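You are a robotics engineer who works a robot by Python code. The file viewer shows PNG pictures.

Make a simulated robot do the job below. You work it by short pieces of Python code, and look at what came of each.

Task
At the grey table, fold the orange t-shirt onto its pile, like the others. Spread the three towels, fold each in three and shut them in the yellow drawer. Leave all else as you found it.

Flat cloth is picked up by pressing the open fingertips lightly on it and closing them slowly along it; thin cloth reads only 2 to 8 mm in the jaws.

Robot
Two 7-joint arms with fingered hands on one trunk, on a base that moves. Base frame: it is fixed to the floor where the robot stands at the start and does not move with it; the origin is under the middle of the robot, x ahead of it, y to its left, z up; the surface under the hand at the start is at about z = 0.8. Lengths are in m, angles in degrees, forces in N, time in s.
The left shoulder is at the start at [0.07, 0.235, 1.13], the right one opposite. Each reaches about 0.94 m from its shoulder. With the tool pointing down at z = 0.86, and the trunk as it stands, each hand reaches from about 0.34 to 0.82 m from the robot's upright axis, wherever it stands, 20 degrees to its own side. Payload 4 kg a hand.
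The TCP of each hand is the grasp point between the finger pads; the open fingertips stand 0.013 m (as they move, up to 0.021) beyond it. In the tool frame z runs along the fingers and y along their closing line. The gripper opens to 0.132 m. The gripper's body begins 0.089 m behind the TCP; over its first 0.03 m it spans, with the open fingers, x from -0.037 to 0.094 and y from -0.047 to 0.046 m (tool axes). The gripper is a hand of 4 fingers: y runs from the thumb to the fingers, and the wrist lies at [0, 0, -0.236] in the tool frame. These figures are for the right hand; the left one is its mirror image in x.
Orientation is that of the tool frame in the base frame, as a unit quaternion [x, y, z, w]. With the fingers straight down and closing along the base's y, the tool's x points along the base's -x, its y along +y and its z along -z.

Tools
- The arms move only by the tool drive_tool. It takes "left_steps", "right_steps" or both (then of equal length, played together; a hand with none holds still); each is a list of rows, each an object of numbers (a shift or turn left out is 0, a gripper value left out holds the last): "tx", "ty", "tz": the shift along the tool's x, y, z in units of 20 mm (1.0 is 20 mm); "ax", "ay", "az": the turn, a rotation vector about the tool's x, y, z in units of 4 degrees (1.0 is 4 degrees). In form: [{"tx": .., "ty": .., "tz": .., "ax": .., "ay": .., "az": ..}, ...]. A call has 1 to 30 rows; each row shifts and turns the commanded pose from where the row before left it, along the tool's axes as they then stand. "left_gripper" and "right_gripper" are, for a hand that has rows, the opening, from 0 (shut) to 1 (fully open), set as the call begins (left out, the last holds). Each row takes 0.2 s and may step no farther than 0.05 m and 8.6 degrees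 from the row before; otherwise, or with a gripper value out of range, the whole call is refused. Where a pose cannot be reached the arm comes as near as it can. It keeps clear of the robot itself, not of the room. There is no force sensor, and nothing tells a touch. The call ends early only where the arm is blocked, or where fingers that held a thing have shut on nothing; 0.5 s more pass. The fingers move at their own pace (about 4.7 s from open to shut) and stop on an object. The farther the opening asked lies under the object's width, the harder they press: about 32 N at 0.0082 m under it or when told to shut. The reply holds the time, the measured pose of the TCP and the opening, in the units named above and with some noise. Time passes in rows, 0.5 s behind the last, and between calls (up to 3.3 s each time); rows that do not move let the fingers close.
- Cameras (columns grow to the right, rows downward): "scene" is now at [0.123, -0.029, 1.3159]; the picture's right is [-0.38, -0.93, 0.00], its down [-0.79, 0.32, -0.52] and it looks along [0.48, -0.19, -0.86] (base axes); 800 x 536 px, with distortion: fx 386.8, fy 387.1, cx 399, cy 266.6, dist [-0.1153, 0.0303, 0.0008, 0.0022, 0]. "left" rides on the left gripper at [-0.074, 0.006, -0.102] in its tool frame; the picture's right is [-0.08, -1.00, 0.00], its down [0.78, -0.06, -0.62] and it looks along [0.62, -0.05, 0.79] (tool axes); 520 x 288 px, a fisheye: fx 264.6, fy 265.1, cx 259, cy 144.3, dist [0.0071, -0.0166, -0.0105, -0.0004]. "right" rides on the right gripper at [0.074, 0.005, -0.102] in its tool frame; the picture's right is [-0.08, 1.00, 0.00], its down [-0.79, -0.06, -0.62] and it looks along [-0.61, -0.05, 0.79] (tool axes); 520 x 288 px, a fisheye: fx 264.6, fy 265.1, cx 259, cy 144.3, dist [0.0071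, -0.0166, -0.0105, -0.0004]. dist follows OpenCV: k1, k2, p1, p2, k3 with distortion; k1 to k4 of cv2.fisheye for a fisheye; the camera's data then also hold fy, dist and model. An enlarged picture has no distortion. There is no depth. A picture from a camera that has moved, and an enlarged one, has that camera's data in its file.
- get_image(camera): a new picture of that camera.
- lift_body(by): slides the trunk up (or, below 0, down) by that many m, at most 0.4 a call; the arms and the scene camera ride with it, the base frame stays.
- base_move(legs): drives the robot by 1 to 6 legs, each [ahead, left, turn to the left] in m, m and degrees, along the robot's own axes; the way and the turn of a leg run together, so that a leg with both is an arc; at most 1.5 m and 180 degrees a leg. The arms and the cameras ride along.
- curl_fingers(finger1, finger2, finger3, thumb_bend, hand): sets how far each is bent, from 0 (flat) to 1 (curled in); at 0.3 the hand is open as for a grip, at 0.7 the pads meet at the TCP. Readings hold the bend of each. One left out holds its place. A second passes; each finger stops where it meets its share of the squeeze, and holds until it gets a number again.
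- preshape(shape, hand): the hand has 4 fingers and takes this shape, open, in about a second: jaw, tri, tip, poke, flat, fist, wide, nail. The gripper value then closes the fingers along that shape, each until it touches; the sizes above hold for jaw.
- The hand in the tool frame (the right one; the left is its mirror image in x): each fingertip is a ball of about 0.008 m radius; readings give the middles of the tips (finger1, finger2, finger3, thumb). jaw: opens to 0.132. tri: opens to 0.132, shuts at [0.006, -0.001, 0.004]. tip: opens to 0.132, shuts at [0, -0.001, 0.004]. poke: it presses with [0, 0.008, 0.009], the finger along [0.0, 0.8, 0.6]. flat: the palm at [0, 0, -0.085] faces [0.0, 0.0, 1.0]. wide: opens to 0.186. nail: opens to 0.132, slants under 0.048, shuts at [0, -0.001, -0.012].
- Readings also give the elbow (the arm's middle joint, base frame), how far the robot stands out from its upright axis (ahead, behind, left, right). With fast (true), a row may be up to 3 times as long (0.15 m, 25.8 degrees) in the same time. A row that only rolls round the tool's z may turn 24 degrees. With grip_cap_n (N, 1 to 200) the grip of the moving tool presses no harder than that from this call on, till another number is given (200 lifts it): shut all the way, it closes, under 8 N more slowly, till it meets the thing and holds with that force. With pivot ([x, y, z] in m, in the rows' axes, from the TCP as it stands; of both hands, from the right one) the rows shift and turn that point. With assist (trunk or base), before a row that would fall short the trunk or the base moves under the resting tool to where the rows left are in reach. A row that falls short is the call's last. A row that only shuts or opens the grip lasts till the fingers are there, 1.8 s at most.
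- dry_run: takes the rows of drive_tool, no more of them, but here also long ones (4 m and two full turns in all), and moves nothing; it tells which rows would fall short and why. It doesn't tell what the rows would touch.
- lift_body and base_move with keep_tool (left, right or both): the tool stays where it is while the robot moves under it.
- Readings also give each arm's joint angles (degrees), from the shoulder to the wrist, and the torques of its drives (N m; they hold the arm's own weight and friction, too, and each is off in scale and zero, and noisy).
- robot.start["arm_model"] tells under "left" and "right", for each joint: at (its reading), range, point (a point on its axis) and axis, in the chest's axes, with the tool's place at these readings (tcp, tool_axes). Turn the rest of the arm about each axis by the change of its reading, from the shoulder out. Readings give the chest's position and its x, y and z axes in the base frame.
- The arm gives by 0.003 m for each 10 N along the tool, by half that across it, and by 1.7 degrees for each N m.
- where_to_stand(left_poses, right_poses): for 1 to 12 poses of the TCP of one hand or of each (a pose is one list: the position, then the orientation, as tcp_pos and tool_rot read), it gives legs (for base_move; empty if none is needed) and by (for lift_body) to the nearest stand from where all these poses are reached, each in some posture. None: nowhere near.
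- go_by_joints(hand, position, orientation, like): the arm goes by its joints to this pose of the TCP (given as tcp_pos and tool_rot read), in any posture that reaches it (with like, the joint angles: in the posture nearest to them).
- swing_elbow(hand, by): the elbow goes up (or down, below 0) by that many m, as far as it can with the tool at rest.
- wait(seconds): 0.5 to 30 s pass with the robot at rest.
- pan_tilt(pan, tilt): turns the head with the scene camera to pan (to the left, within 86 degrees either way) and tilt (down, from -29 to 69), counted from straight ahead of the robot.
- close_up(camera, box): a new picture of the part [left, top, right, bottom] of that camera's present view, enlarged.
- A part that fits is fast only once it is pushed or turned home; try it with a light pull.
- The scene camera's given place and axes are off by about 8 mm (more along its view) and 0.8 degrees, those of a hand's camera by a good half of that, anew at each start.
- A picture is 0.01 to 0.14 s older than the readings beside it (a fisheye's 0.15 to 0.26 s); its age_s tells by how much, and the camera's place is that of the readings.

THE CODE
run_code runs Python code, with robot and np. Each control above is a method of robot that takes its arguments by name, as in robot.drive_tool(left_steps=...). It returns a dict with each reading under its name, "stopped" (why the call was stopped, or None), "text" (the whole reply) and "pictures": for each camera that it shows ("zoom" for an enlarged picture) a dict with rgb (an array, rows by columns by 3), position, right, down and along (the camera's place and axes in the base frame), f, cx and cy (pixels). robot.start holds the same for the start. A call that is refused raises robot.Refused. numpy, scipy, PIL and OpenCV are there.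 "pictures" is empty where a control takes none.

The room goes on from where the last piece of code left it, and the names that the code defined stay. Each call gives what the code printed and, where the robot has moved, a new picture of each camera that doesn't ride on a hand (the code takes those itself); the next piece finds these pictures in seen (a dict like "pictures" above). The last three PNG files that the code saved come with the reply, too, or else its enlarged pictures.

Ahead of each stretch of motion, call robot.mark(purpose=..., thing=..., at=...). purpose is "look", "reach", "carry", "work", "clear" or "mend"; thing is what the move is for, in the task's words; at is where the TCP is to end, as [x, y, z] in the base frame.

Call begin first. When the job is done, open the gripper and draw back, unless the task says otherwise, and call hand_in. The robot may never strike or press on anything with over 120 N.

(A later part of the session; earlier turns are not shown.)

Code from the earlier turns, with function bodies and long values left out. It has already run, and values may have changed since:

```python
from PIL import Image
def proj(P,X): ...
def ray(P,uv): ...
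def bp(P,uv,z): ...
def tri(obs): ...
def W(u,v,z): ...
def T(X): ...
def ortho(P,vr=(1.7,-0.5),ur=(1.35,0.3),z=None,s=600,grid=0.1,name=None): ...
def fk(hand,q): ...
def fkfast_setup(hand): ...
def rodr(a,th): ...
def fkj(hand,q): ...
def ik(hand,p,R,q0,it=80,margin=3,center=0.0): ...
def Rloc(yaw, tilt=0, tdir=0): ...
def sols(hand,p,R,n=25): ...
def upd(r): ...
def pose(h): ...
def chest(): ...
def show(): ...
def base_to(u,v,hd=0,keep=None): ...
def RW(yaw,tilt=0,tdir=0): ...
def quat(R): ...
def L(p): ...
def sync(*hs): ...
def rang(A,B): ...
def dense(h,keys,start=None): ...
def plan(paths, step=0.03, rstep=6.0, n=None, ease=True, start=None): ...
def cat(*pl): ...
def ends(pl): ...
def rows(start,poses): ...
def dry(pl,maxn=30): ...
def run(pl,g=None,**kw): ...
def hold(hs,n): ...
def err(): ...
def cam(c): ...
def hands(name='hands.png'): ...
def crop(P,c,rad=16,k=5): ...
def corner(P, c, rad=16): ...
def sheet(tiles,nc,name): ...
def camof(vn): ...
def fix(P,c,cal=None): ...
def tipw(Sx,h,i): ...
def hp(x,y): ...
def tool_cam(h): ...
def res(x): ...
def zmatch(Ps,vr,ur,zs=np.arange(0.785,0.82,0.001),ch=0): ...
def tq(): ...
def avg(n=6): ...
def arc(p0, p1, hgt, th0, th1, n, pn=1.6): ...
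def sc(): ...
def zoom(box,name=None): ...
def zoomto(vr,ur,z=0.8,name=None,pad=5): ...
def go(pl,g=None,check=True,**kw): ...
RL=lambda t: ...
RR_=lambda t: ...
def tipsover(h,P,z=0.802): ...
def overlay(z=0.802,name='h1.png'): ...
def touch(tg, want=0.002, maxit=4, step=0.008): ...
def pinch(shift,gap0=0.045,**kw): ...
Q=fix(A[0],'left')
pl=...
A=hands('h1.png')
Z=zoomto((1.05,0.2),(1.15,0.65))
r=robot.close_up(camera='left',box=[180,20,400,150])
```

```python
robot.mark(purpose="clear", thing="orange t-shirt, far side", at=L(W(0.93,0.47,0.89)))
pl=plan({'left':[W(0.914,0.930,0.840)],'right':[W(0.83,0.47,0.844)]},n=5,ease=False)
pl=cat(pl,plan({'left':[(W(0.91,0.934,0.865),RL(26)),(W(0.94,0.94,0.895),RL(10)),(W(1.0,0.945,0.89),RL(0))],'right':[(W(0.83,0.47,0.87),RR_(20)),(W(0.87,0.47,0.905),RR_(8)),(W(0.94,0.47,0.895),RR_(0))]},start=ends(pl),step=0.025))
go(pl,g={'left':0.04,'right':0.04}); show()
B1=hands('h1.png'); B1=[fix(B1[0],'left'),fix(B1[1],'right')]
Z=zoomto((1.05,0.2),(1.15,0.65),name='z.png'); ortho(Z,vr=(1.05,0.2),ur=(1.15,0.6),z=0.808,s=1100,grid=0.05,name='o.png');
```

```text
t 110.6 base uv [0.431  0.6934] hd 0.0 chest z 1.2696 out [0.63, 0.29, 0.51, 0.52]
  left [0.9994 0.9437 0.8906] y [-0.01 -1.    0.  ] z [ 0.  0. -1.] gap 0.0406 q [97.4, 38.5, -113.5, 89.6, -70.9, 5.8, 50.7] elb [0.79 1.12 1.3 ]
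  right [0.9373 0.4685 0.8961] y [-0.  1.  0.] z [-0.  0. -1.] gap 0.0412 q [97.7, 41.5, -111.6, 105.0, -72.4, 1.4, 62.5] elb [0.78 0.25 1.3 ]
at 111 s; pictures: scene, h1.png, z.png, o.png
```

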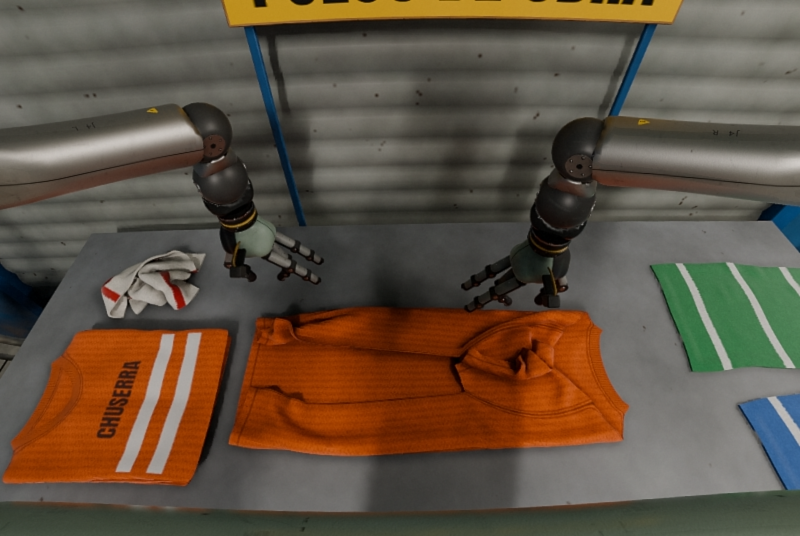

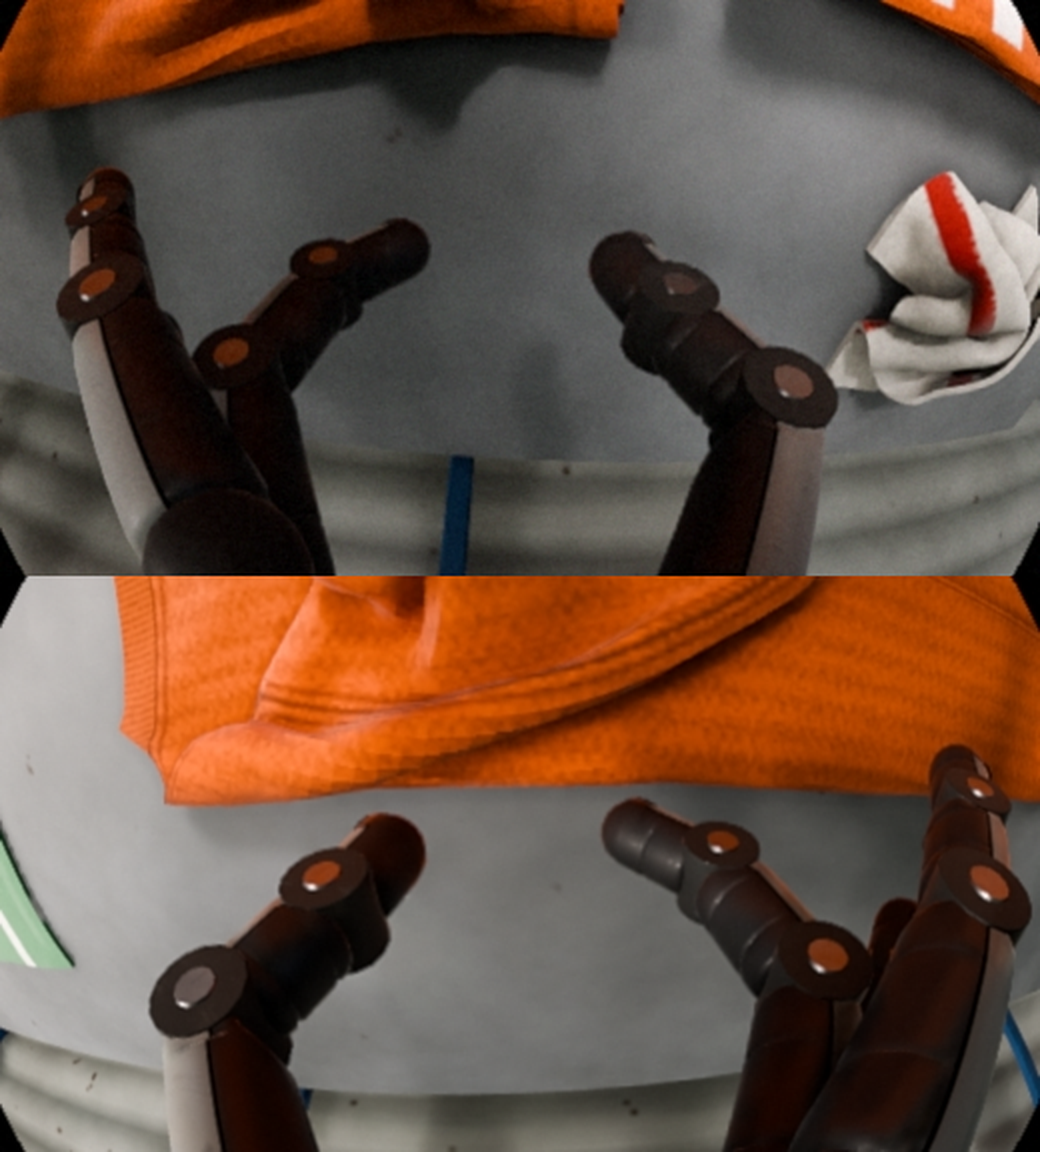

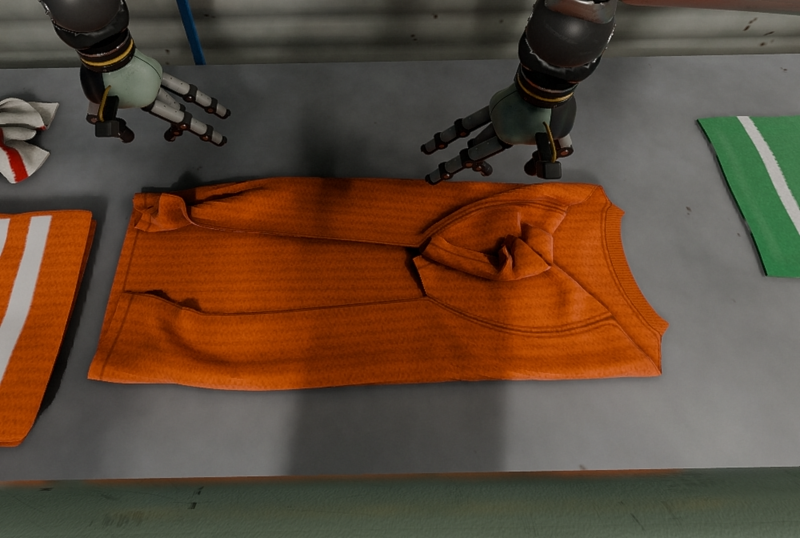

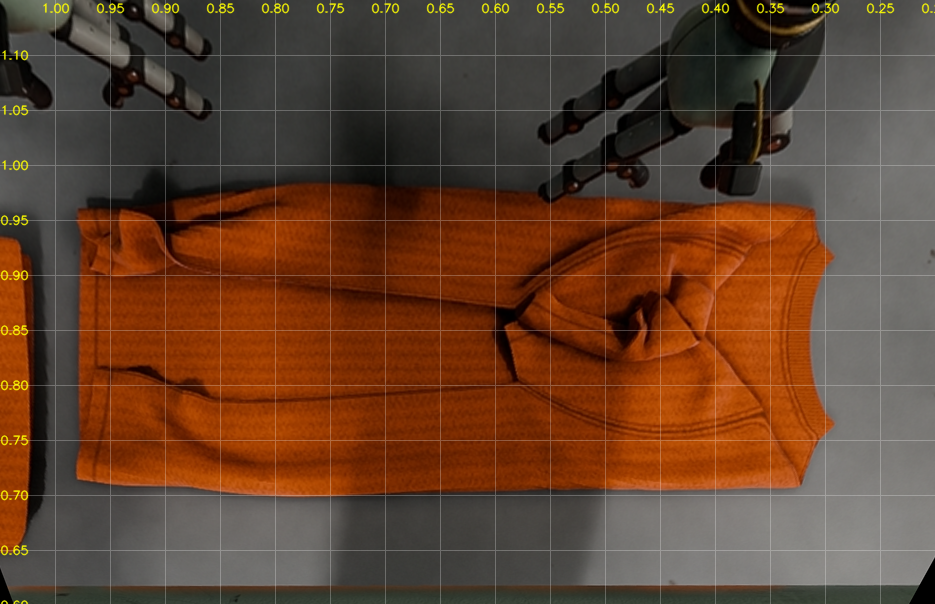

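```python
Za=zoomto((0.62,0.32),(0.99,0.78),name='za.png'); Zb=zoomto((1.0,0.80),(1.0,0.87),name='zb.png')
for vr,ur in[((0.48,0.44),(0.925,0.895)),((0.53,0.49),(0.92,0.89)),((0.46,0.41),(0.95,0.92)),((0.66,0.6),(0.96,0.9))]:
    print(zmatch([Za,B1[1]],vr,ur,zs=np.arange(0.80,0.85,0.001)))
```

```text
(np.float64(0.822), np.float64(0.52))
(np.float64(0.831), np.float64(0.94))
(np.float64(0.833), np.float64(0.82))
(np.float64(0.812), np.float64(0.16))
at 111 s; pictures: za.png, zb.png
```

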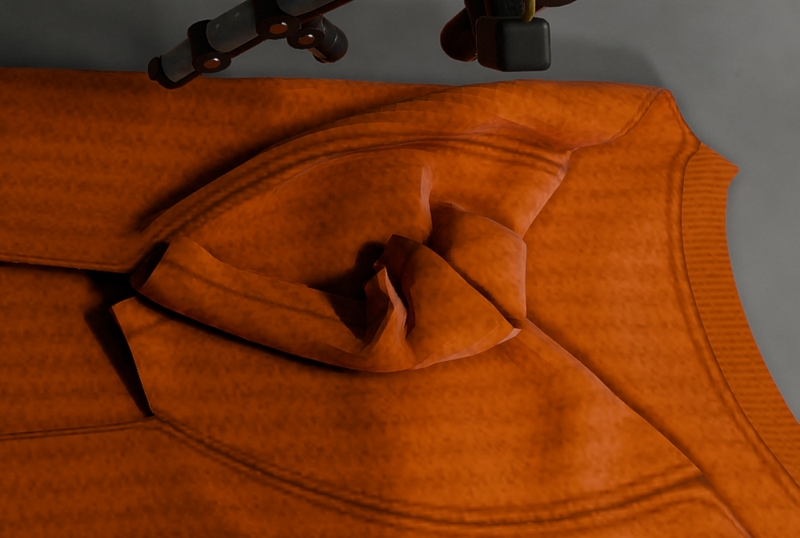

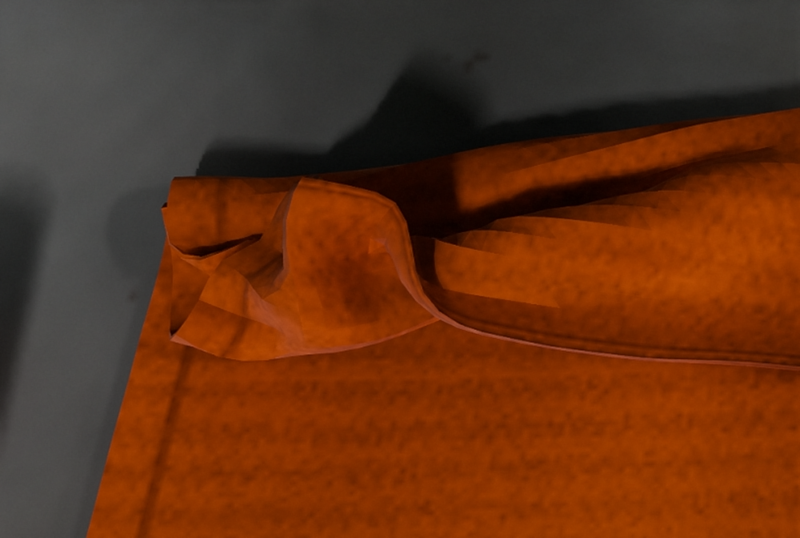

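```python
robot.mark(purpose="work", thing="orange t-shirt, smooth the far sleeve and hem corner", at=L(W(0.74,0.465,0.834)))
pl=plan({'left':[W(0.982,0.94,0.85),W(0.968,0.94,0.829),W(0.93,0.94,0.825),W(0.875,0.945,0.8225),W(0.845,0.947,0.824),W(0.825,0.945,0.885)],
         'right':[W(0.905,0.462,0.862),W(0.889,0.46,0.841),W(0.85,0.46,0.837),W(0.775,0.463,0.832),W(0.738,0.465,0.833),W(0.745,0.47,0.885)]},step=0.018)
go(pl,g={'left':0.014,'right':0.014}); show()
Z=zoomto((1.05,0.2),(1.15,0.62),name='z.png'); ortho(Z,vr=(1.05,0.2),ur=(1.15,0.6),z=0.808,s=1100,grid=0.05,name='o.png');
B1=hands('h1.png')
```

```text
t 114.9 base uv [0.431  0.6934] hd 0.0 chest z 1.2715 out [0.46, 0.29, 0.58, 0.57]
  left [0.824  0.9458 0.8858] y [-0. -1.  0.] z [ 0. -0. -1.] gap 0.0139 q [98.2, 55.3, -115.4, 127.8, -72.0, -7.7, 70.2] elb [0.72 1.2  1.29]
  right [0.7426 0.4698 0.8865] y [-0.  1.  0.] z [-0.  0. -1.] gap 0.0139 q [96.2, 51.7, -115.9, 142.6, -73.6, -14.3, 87.9] elb [0.74 0.2  1.28]
at 115 s; pictures: scene, z.png, o.png, h1.png
```

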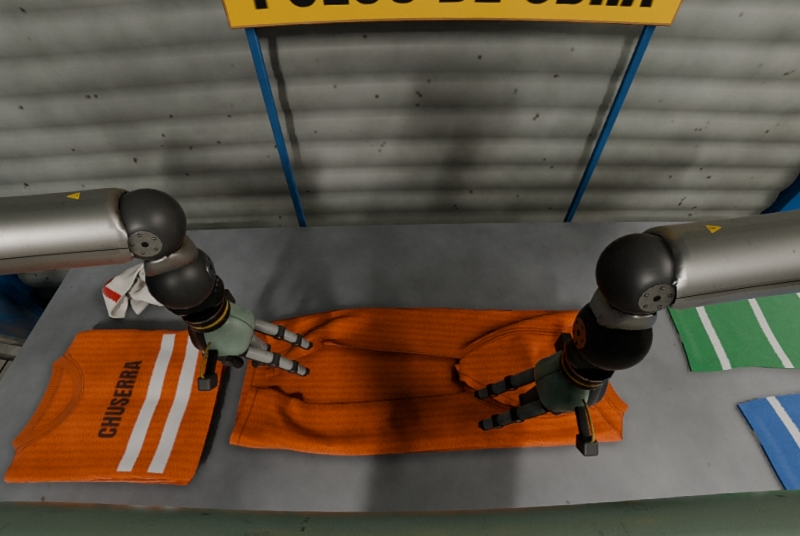

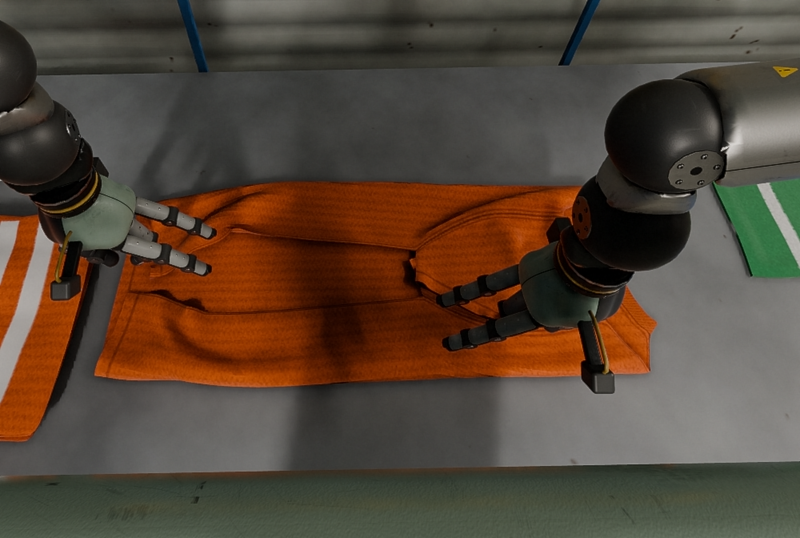

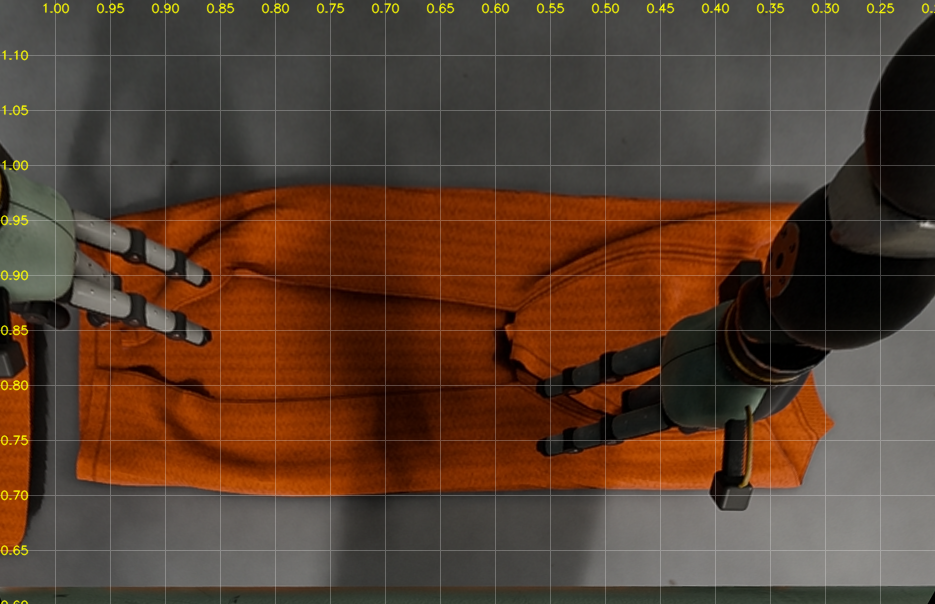

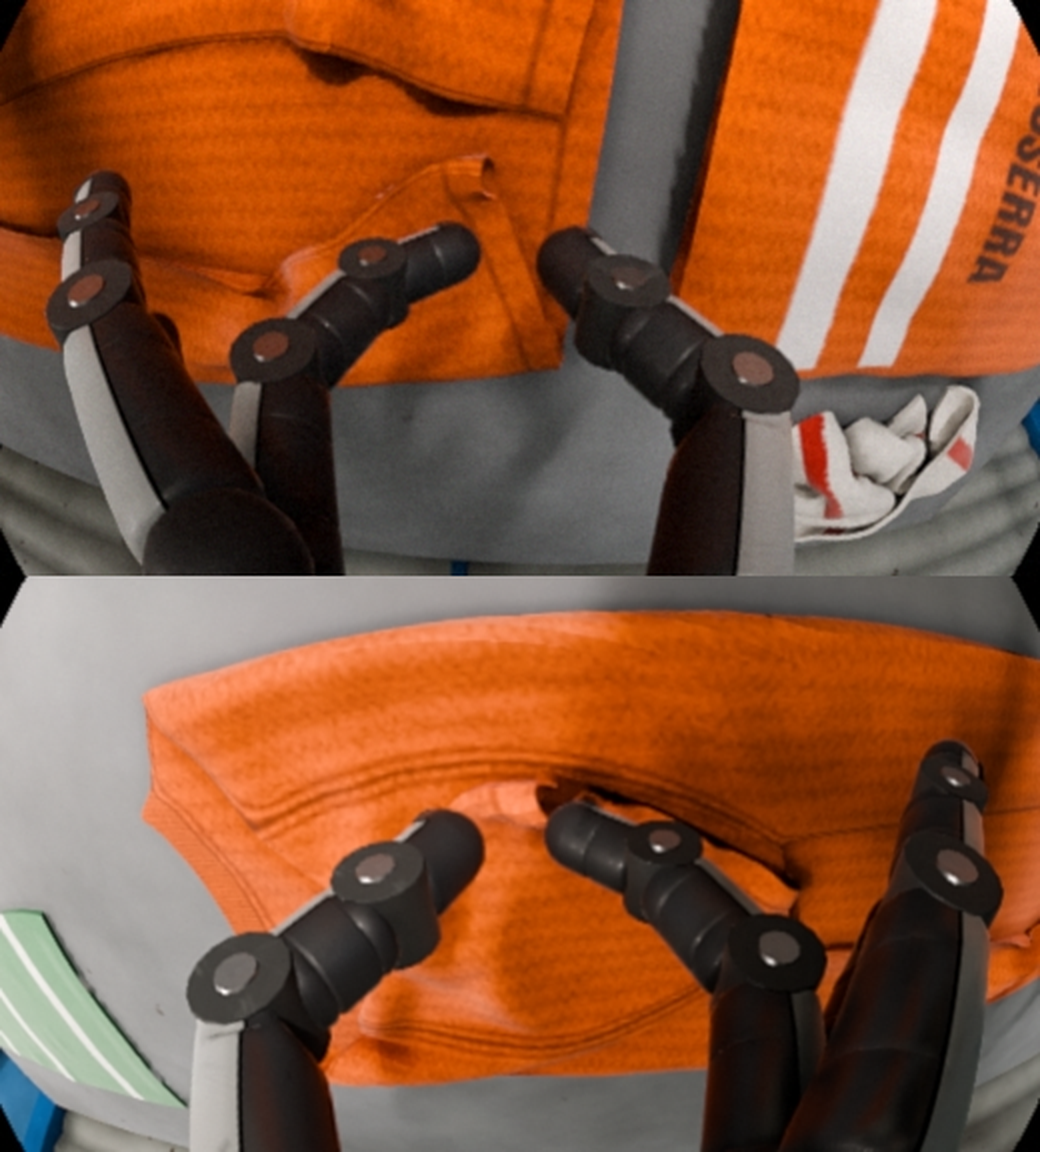

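```python
robot.mark(purpose="reach", thing="orange t-shirt, hem corners", at=L(W(0.735,0.932,0.83)))
upd(robot.lift_body(by=0.07))
base_to(0.37,0.58,35)
upd(robot.pan_tilt(pan=-15,tilt=56))
upd(robot.preshape(shape='jaw',hand='left')); upd(robot.preshape(shape='jaw',hand='right')); show(); sync()
Z=zoomto((1.4,0.25),(1.05,0.62),name='z.png'); ortho(sc(),vr=(1.45,0.2),ur=(1.15,0.6),z=0.808,s=1000,grid=0.05,name='o.png');
```

```text
t 121.5 base uv [0.3676 0.5735] hd 34.6 chest z 1.3402 out [0.46, 0.29, 0.58, 0.57]
  left [0.5459 1.0115 0.9556] y [ 0.57 -0.82  0.  ] z [ 0. -0. -1.] gap 0.1314 q [98.7, 55.1, -115.8, 127.9, -71.9, -7.5, 70.3] elb [0.32 1.16 1.36]
  right [0.7509 0.5737 0.9566] y [-0.57  0.82  0.  ] z [-0.  0. -1.] gap 0.1314 q [96.6, 51.8, -116.1, 142.8, -73.5, -14.1, 88.1] elb [0.9  0.35 1.35]
at 121 s; pictures: scene, z.png, o.png
```

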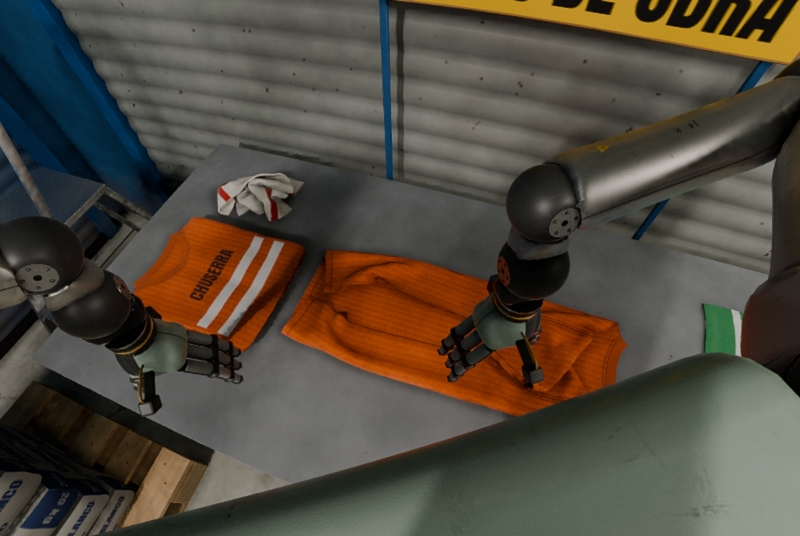

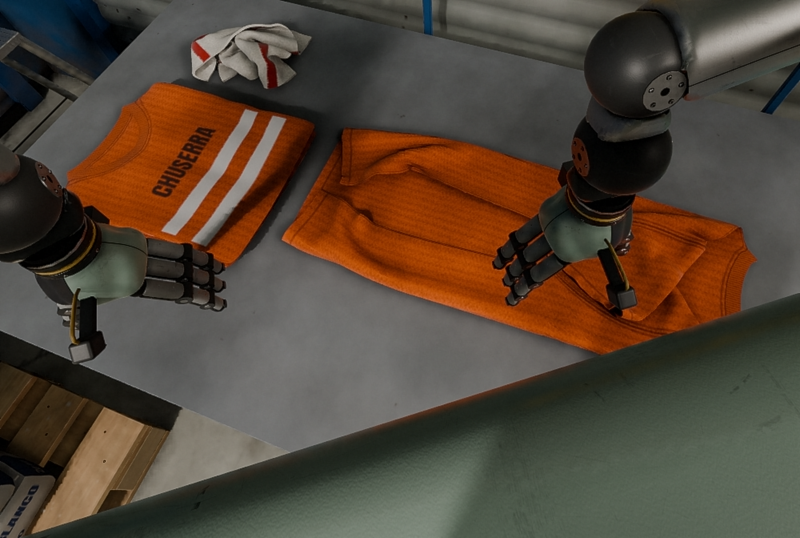

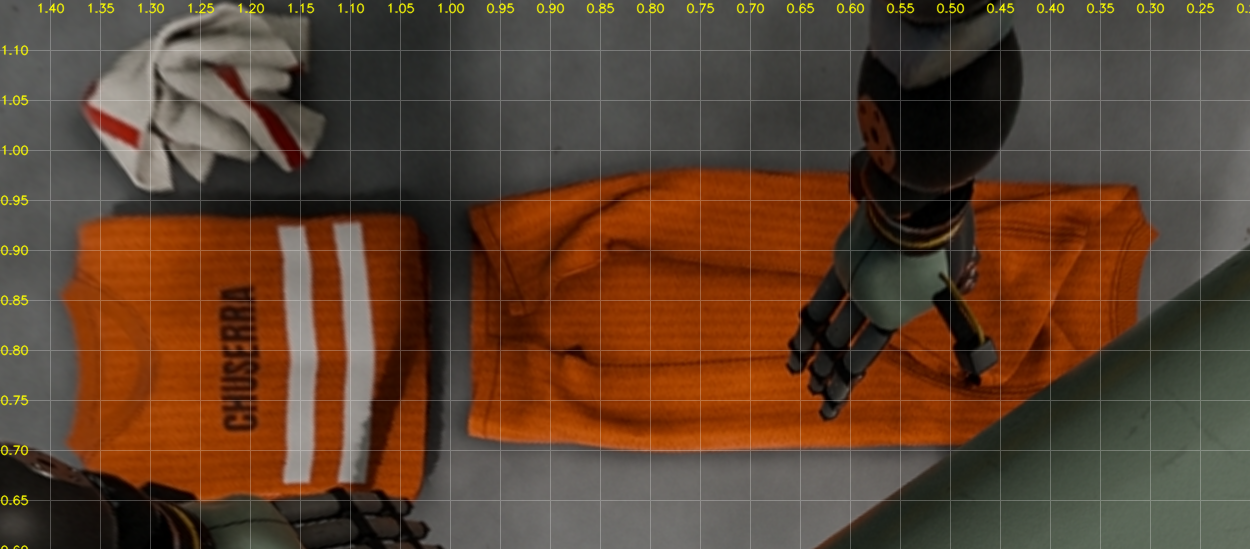

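```python
pl=plan({'left':[(W(0.70,0.94,0.91),RL(0)),(W(0.733,0.932,0.845),RL(0))],'right':[(W(0.915,0.86,0.92),RR_(0)),(W(0.925,0.934,0.845),RR_(0))]},step=0.028)
go(pl,g={'left':0.045,'right':0.045}); show(); err()
A=overlay(0.805)
```

```text
t 125.6 base uv [0.3676 0.5734] hd 34.6 chest z 1.3403 out [0.73, 0.29, 0.39, 0.31]
  left [0.7329 0.9317 0.8445] y [ 0. -1.  0.] z [ 0. -0. -1.] gap 0.045 q [85.0, 17.5, -116.8, 89.5, -61.5, -4.7, 37.4] elb [0.52 1.07 1.3 ]
  right [0.9261 0.9361 0.8431] y [ 0.  1. -0.] z [ 0. -0. -1.] gap 0.0453 q [76.9, -18.2, -144.1, 17.3, -55.7, 40.4, 89.7] elb [0.74 0.7  1.24]
  err left [-0.1 -0.3 -0.5] 0.2 gap 0.045 tips [[-0.0224, 0.0304, 0.005], [0.0005, 0.0316, 0.0055], [0.0229, 0.03, 0.0049], [0.0005, -0.0323, 0.0028]]
  err right [ 1.1  2.1 -1.9] 0.3 gap 0.0453 tips [[0.0227, 0.0306, 0.005], [0.0003, 0.03, 0.0047], [-0.0239, 0.0301, 0.0058], [0.0004, -0.0317, 0.0029]]
at 126 s; pictures: scene, h1.png
```

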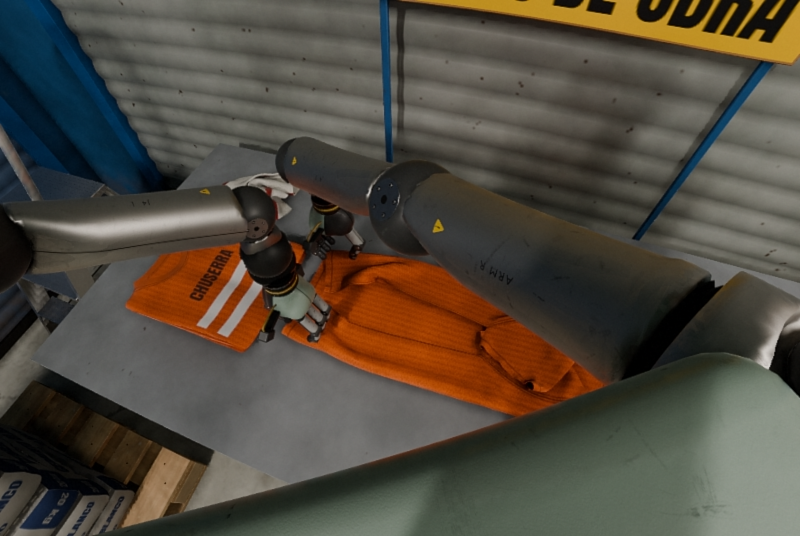

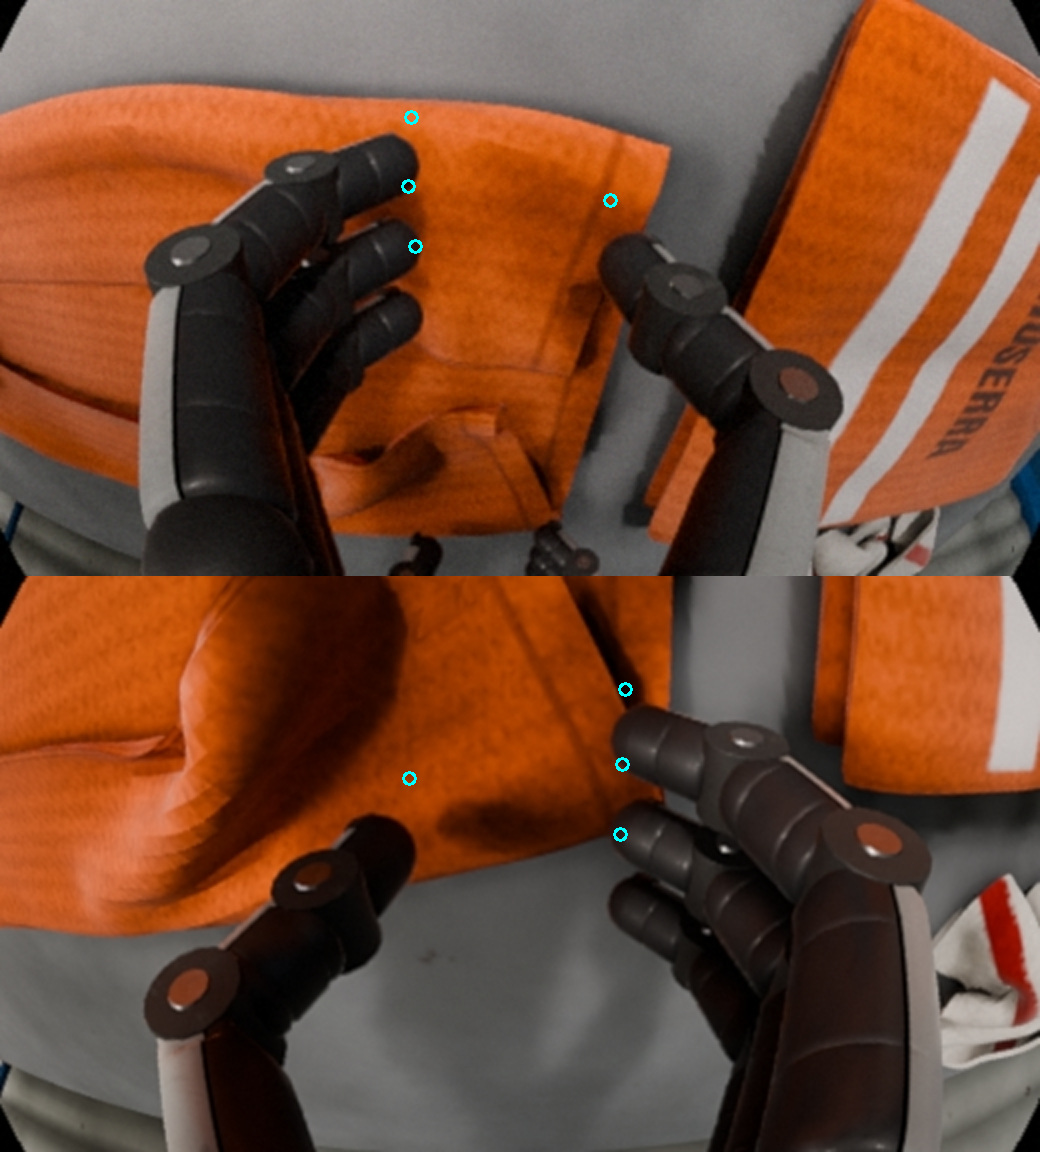

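```python
upd(robot.lift_body(by=-0.022)); sync(); show()
touch({'left':(0.733,0.933,0.8135),'right':(0.926,0.934,0.8165)}); tq()
robot.mark(purpose="work", thing="orange t-shirt, pinch the hem", at=L(W(0.733,0.917,0.815)))
pinch({'left':(0,-0.016,0.0005),'right':(0,-0.016,0.0005)}); err()
A=hands('h1.png')
```

```text
t 126.6 base uv [0.3676 0.5735] hd 34.6 chest z 1.3175 out [0.73, 0.29, 0.39, 0.31]
  left [0.7326 0.9318 0.8236] y [ 0. -1.  0.] z [ 0. -0. -1.] gap 0.045 q [85.9, 17.3, -117.9, 89.9, -60.8, -4.1, 38.0] elb [0.53 1.07 1.28]
  right [0.9258 0.9367 0.8218] y [ 0.  1. -0.] z [ 0. -0. -1.] gap 0.0453 q [77.0, -18.3, -144.5, 17.3, -55.5, 40.7, 90.0] elb [0.74 0.7  1.22]
  give {'left': (np.float64(1.9), np.float64(0.8154)), 'right': (np.float64(1.9), np.float64(0.8184))}
  tq [26.8, 0.64, 7.05, -1.2, 0.36, 0.05, -0.15] [21.12, -1.6, 0.29, -5.09, -0.16, 0.23, 0.09]
  err left [ 1.  -0.6  2.2] 0.0 gap 0.0022 tips [[-0.0226, 0.0036, 0.005], [-0.0001, 0.0061, 0.0065], [0.0235, 0.0021, 0.0056], [0.0006, -0.0154, 0.0031]]
  err right [-0.2 -0.1  3.3] 0.4 gap 0.0 tips [[0.0228, 0.0041, 0.0075], [0.0007, 0.0088, 0.0065], [-0.0236, 0.0021, 0.0062], [0.0, -0.0158, 0.0053]]
at 130 s; pictures: scene, h1.png
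```

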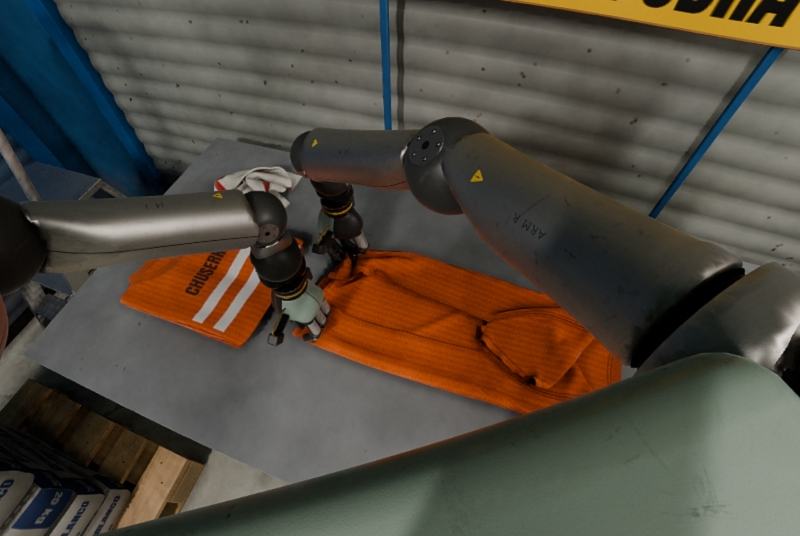

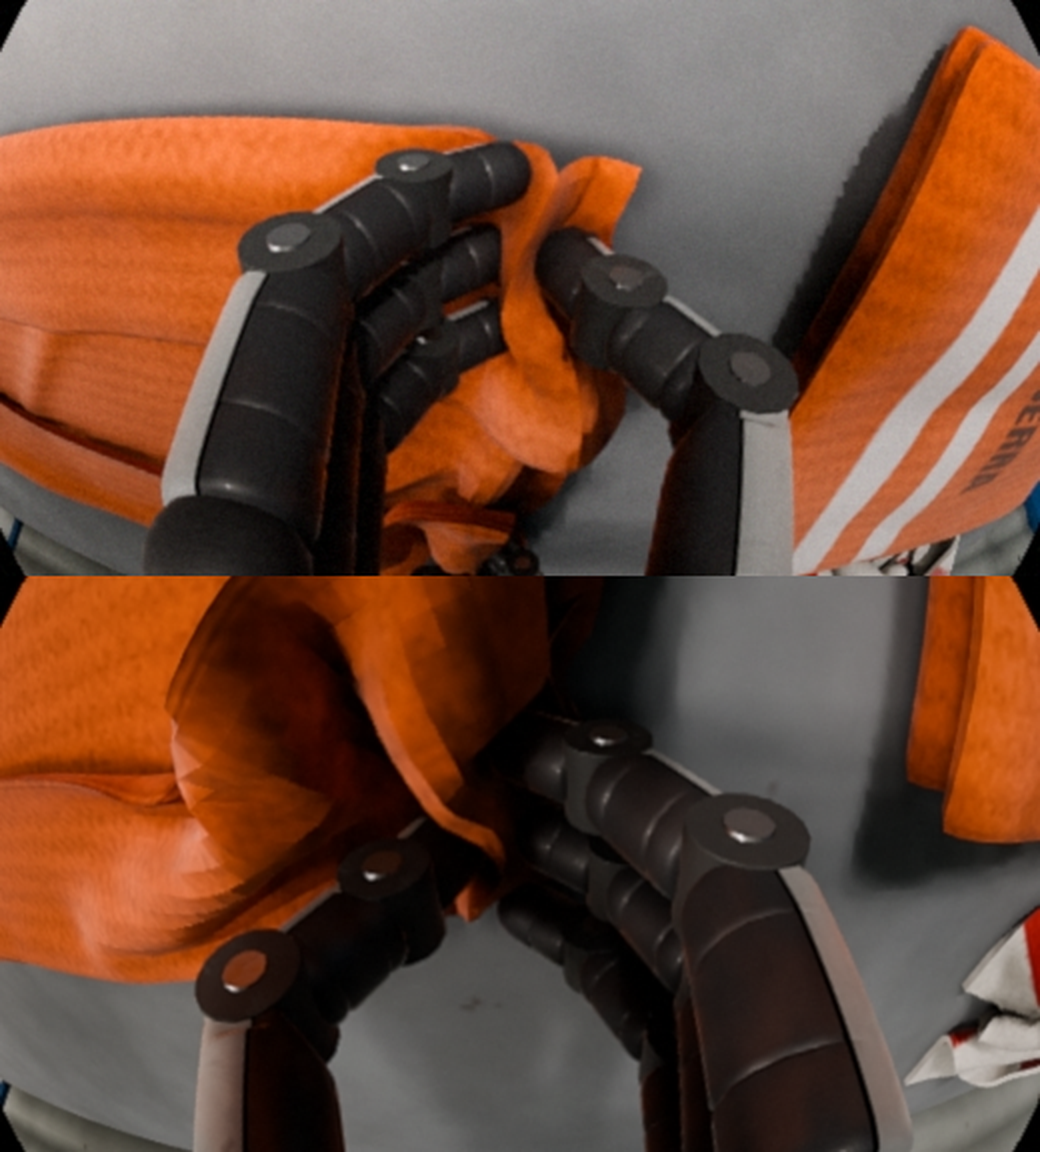

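```python
robot.mark(purpose="work", thing="orange t-shirt, fold the hem up to the shoulders", at=L(W(0.735,0.42,0.86)))
pl=plan({'left':[W(0.732,0.908,0.85),W(0.732,0.865,0.94),W(0.732,0.785,1.015)],'right':[W(0.928,0.912,0.853),W(0.928,0.869,0.943),W(0.928,0.789,1.018)]},step=0.028)
go(pl); show(); err()
A=hands('h1.png')
```

```text
t 133.4 base uv [0.3676 0.5734] hd 34.6 chest z 1.3175 out [0.63, 0.29, 0.3, 0.44]
  left [0.7323 0.7832 1.0142] y [-0. -1. -0.] z [ 0.  0. -1.] gap 0.0015 q [109.5, 4.3, -108.5, 108.5, -67.9, 12.9, 68.6] elb [0.57 1.   1.42]
  right [0.9283 0.7847 1.0168] y [0. 1. 0.] z [-0.  0. -1.] gap 0.0 q [107.4, 24.6, -114.9, 89.1, -72.5, 15.7, 98.4] elb [0.89 0.51 1.4 ]
  err left [ 0.3 -1.8 -0.8] 0.4 gap 0.0015 tips [[-0.0222, 0.0014, 0.0044], [-0.0007, 0.0102, 0.0066], [0.0233, 0.0009, 0.0045], [-0.0003, -0.0117, 0.0016]]
  err right [ 0.3 -4.3 -1.2] 0.5 gap 0.0 tips [[0.0233, -0.0053, 0.003], [0.0007, 0.012, 0.0068], [-0.0232, -0.0162, -0.003], [0.0003, -0.004, 0.0005]]
at 134 s; pictures: scene, h1.png
```

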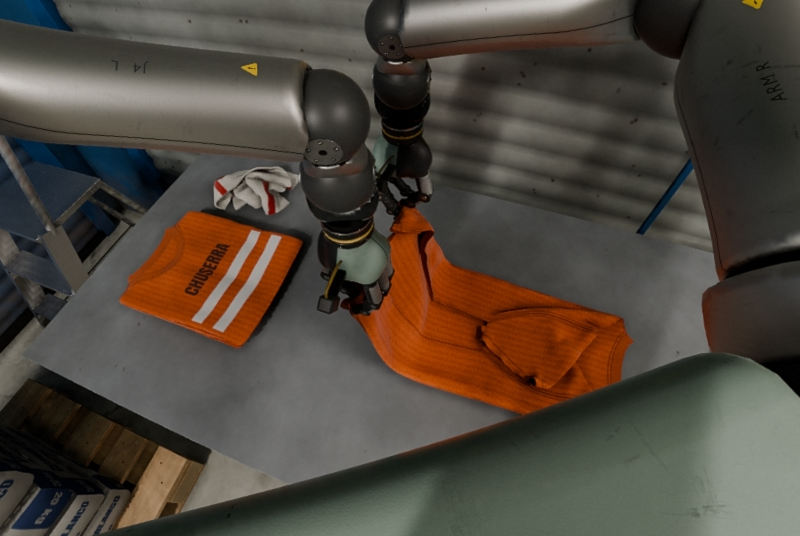

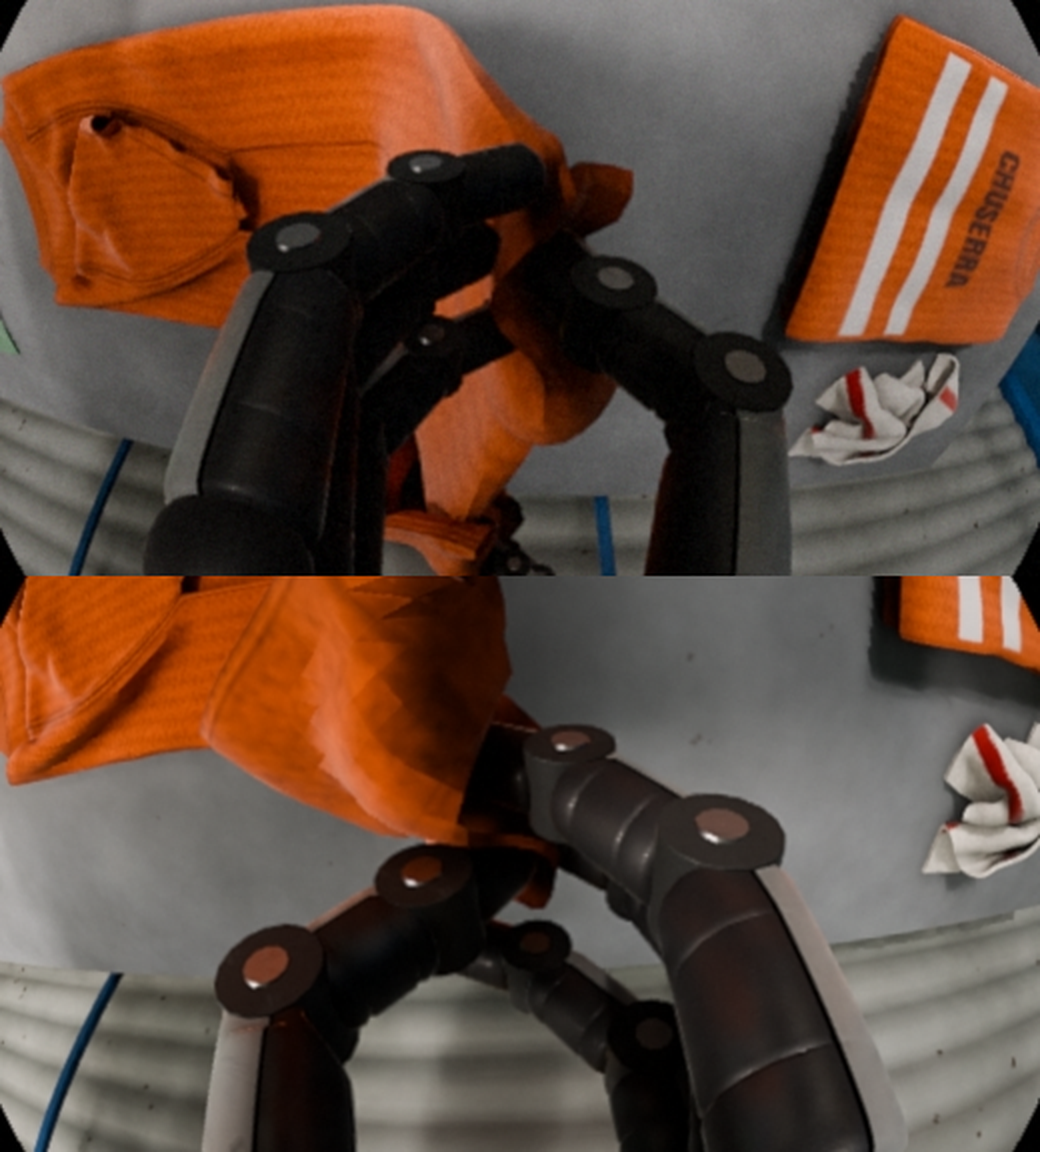

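```python
base_to(0.368,0.318,34.6); sync(); show()
pl=plan({'left':[W(0.733,0.465,0.95),W(0.735,0.432,0.885),W(0.735,0.425,0.862)],'right':[W(0.93,0.465,0.953),W(0.932,0.432,0.888),W(0.932,0.425,0.865)]},step=0.028)
go(pl); show(); err()
A=hands('h1.png')
Z=zoomto((0.8,0.2),(1.05,0.62),name='z.png'); ortho(Z,vr=(0.8,0.2),ur=(1.1,0.6),z=0.812,s=1500,grid=0.05,name='o.png');
```

```text
t 139.6 base uv [0.3685 0.3201] hd 34.5 chest z 1.3172 out [0.63, 0.29, 0.3, 0.44]
  left [0.7334 0.5292 1.0142] y [-0.01 -1.   -0.  ] z [ 0.  0. -1.] gap 0.0015 q [109.5, 4.4, -108.5, 108.5, -67.9, 12.8, 68.5] elb [0.57 0.74 1.42]
  right [0.9295 0.5306 1.0176] y [0. 1. 0.] z [-0.  0. -1.] gap 0.0 q [107.4, 24.6, -114.9, 89.0, -72.6, 15.8, 98.4] elb [0.89 0.25 1.4 ]
t 142.1 base uv [0.3684 0.3203] hd 34.5 chest z 1.3174 out [0.58, 0.29, 0.3, 0.51]
  left [0.7354 0.425  0.8617] y [-0.01 -1.   -0.  ] z [ 0.  0. -1.] gap 0.0015 q [91.9, -14.8, -118.4, 93.5, -61.1, -0.3, 72.7] elb [0.63 0.65 1.31]
  right [0.9323 0.4246 0.8652] y [0. 1. 0.] z [-0.  0. -1.] gap 0.0 q [94.5, 37.5, -122.9, 97.0, -59.5, -0.2, 93.4] elb [0.91 0.18 1.32]
  err left [ 0.4 -0.  -0.3] 0.1 gap 0.0015 tips [[-0.0222, 0.0014, 0.0044], [-0.0007, 0.0102, 0.0066], [0.0233, 0.0009, 0.0045], [-0.0003, -0.0117, 0.0016]]
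  err right [ 0.3 -0.4  0.2] 0.1 gap 0.0 tips [[0.0233, -0.0053, 0.003], [0.0007, 0.012, 0.0068], [-0.0232, -0.0162, -0.003], [0.0003, -0.004, 0.0005]]
at 142 s; pictures: scene, h1.png, z.png, o.png
```

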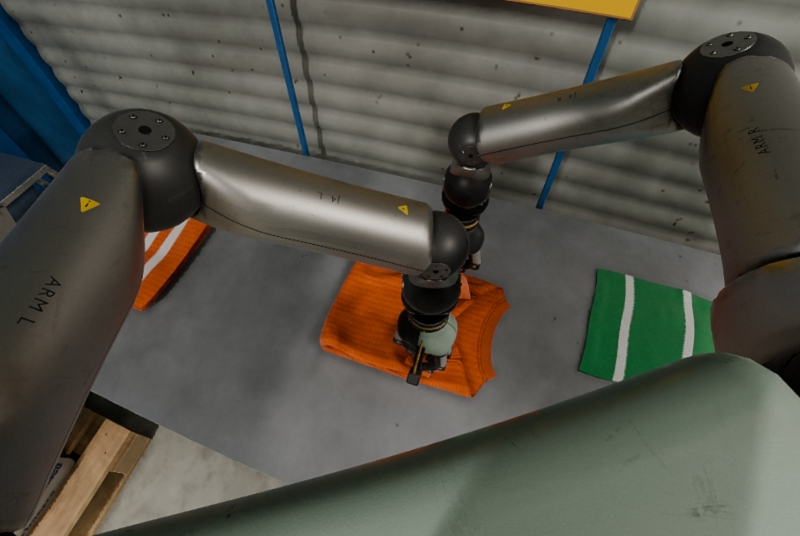

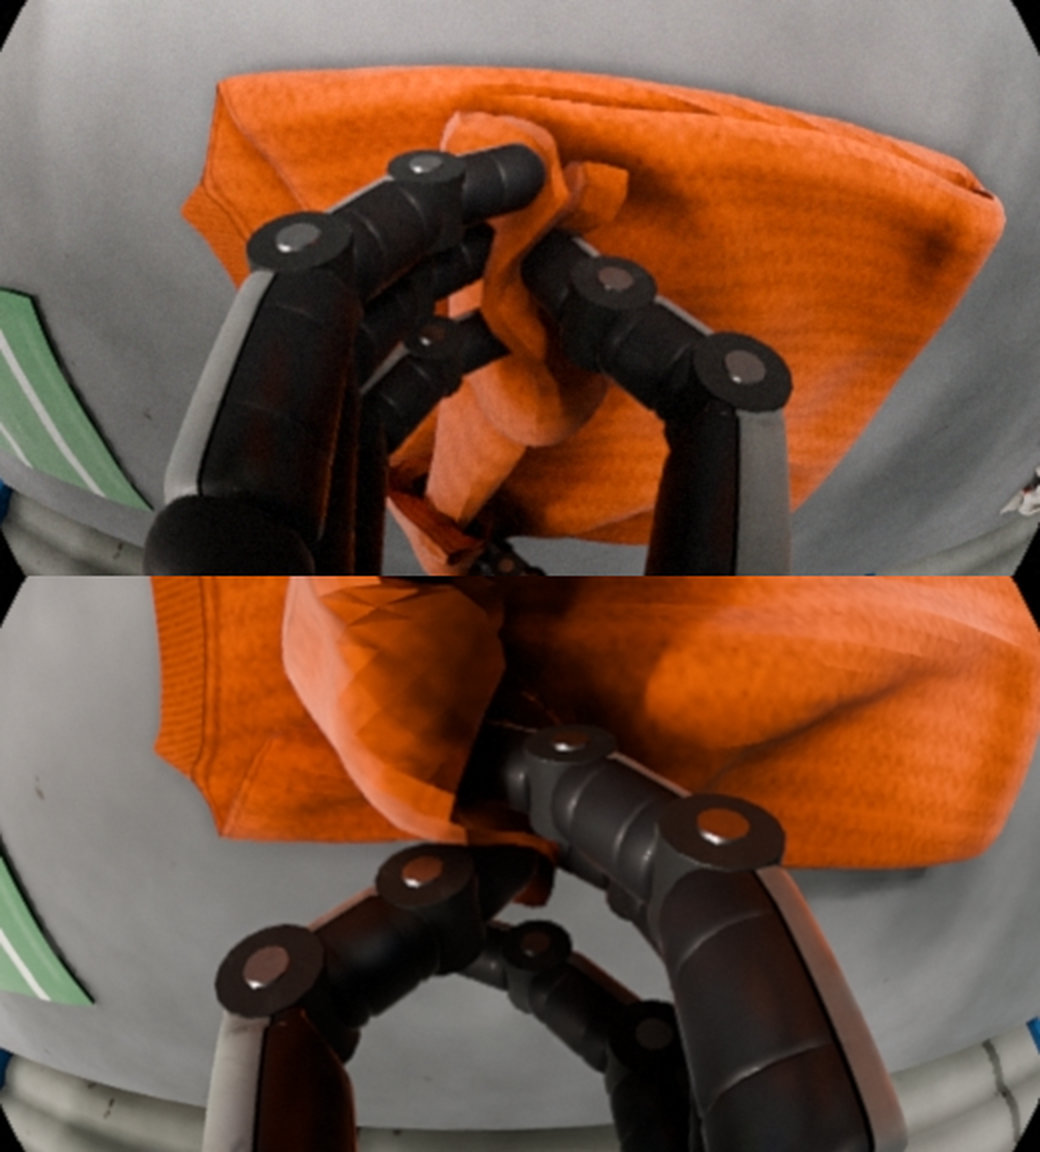

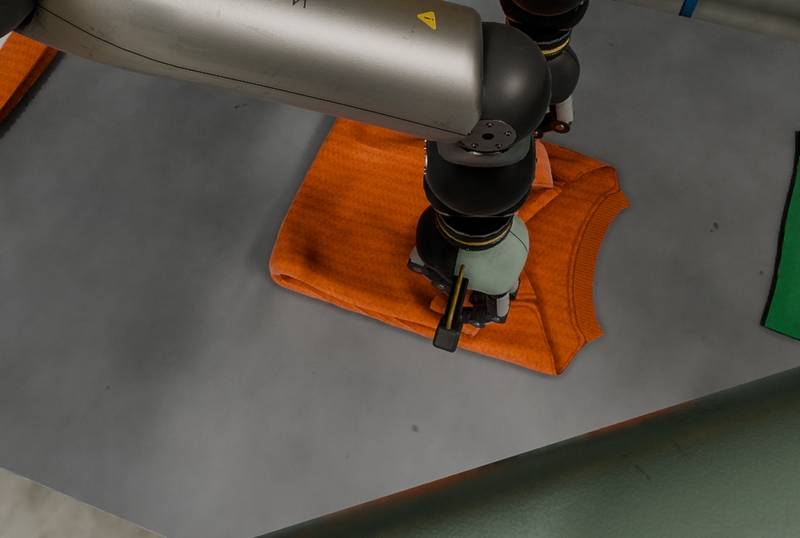

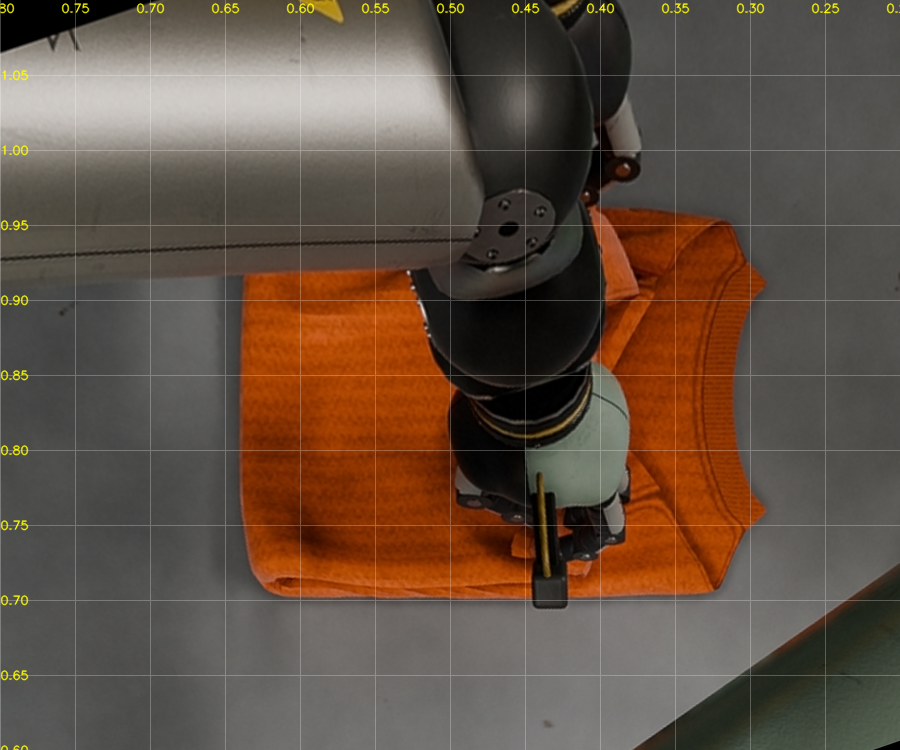

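```python
robot.mark(purpose="clear", thing="orange t-shirt, hem", at=L(W(0.735,0.435,0.885)))
pl=plan({'left':[W(0.735,0.422,0.858)],'right':[W(0.932,0.422,0.861)]},n=6,ease=False)
pl=cat(pl,plan({'left':[W(0.735,0.435,0.885)],'right':[W(0.93,0.435,0.888)]},start=ends(pl),n=8))
go(pl,g={'left':0.09,'right':0.09}); show(); err()
A=overlay(0.83)
Z=zoomto((0.7,0.25),(1.0,0.66),name='z.png')
```

```text
t 147.2 base uv [0.3684 0.3203] hd 34.5 chest z 1.3158 out [0.59, 0.29, 0.3, 0.51]
  left [0.7344 0.4353 0.8848] y [-0.01 -1.   -0.  ] z [ 0.  0. -1.] gap 0.0887 q [92.8, -11.6, -114.3, 96.4, -65.0, -0.3, 72.2] elb [0.62 0.67 1.32]
  right [0.9293 0.4352 0.8881] y [0. 1. 0.] z [-0.  0. -1.] gap 0.0883 q [96.6, 37.1, -121.0, 98.2, -62.3, 1.2, 94.9] elb [0.91 0.18 1.33]
  err left [-0.6  0.3 -0.2] 0.1 gap 0.0887 tips [[-0.0232, 0.0528, 0.0049], [-0.0005, 0.0535, 0.005], [0.023, 0.0515, 0.0045], [-0.0001, -0.0535, 0.004]]
  err right [-0.7  0.2  0.1] 0.0 gap 0.0883 tips [[0.023, 0.0536, 0.0044], [-0.0008, 0.0532, 0.0055], [-0.023, 0.0534, 0.0054], [0.0001, -0.0542, 0.0034]]
at 147 s; pictures: scene, h1.png, z.png
```

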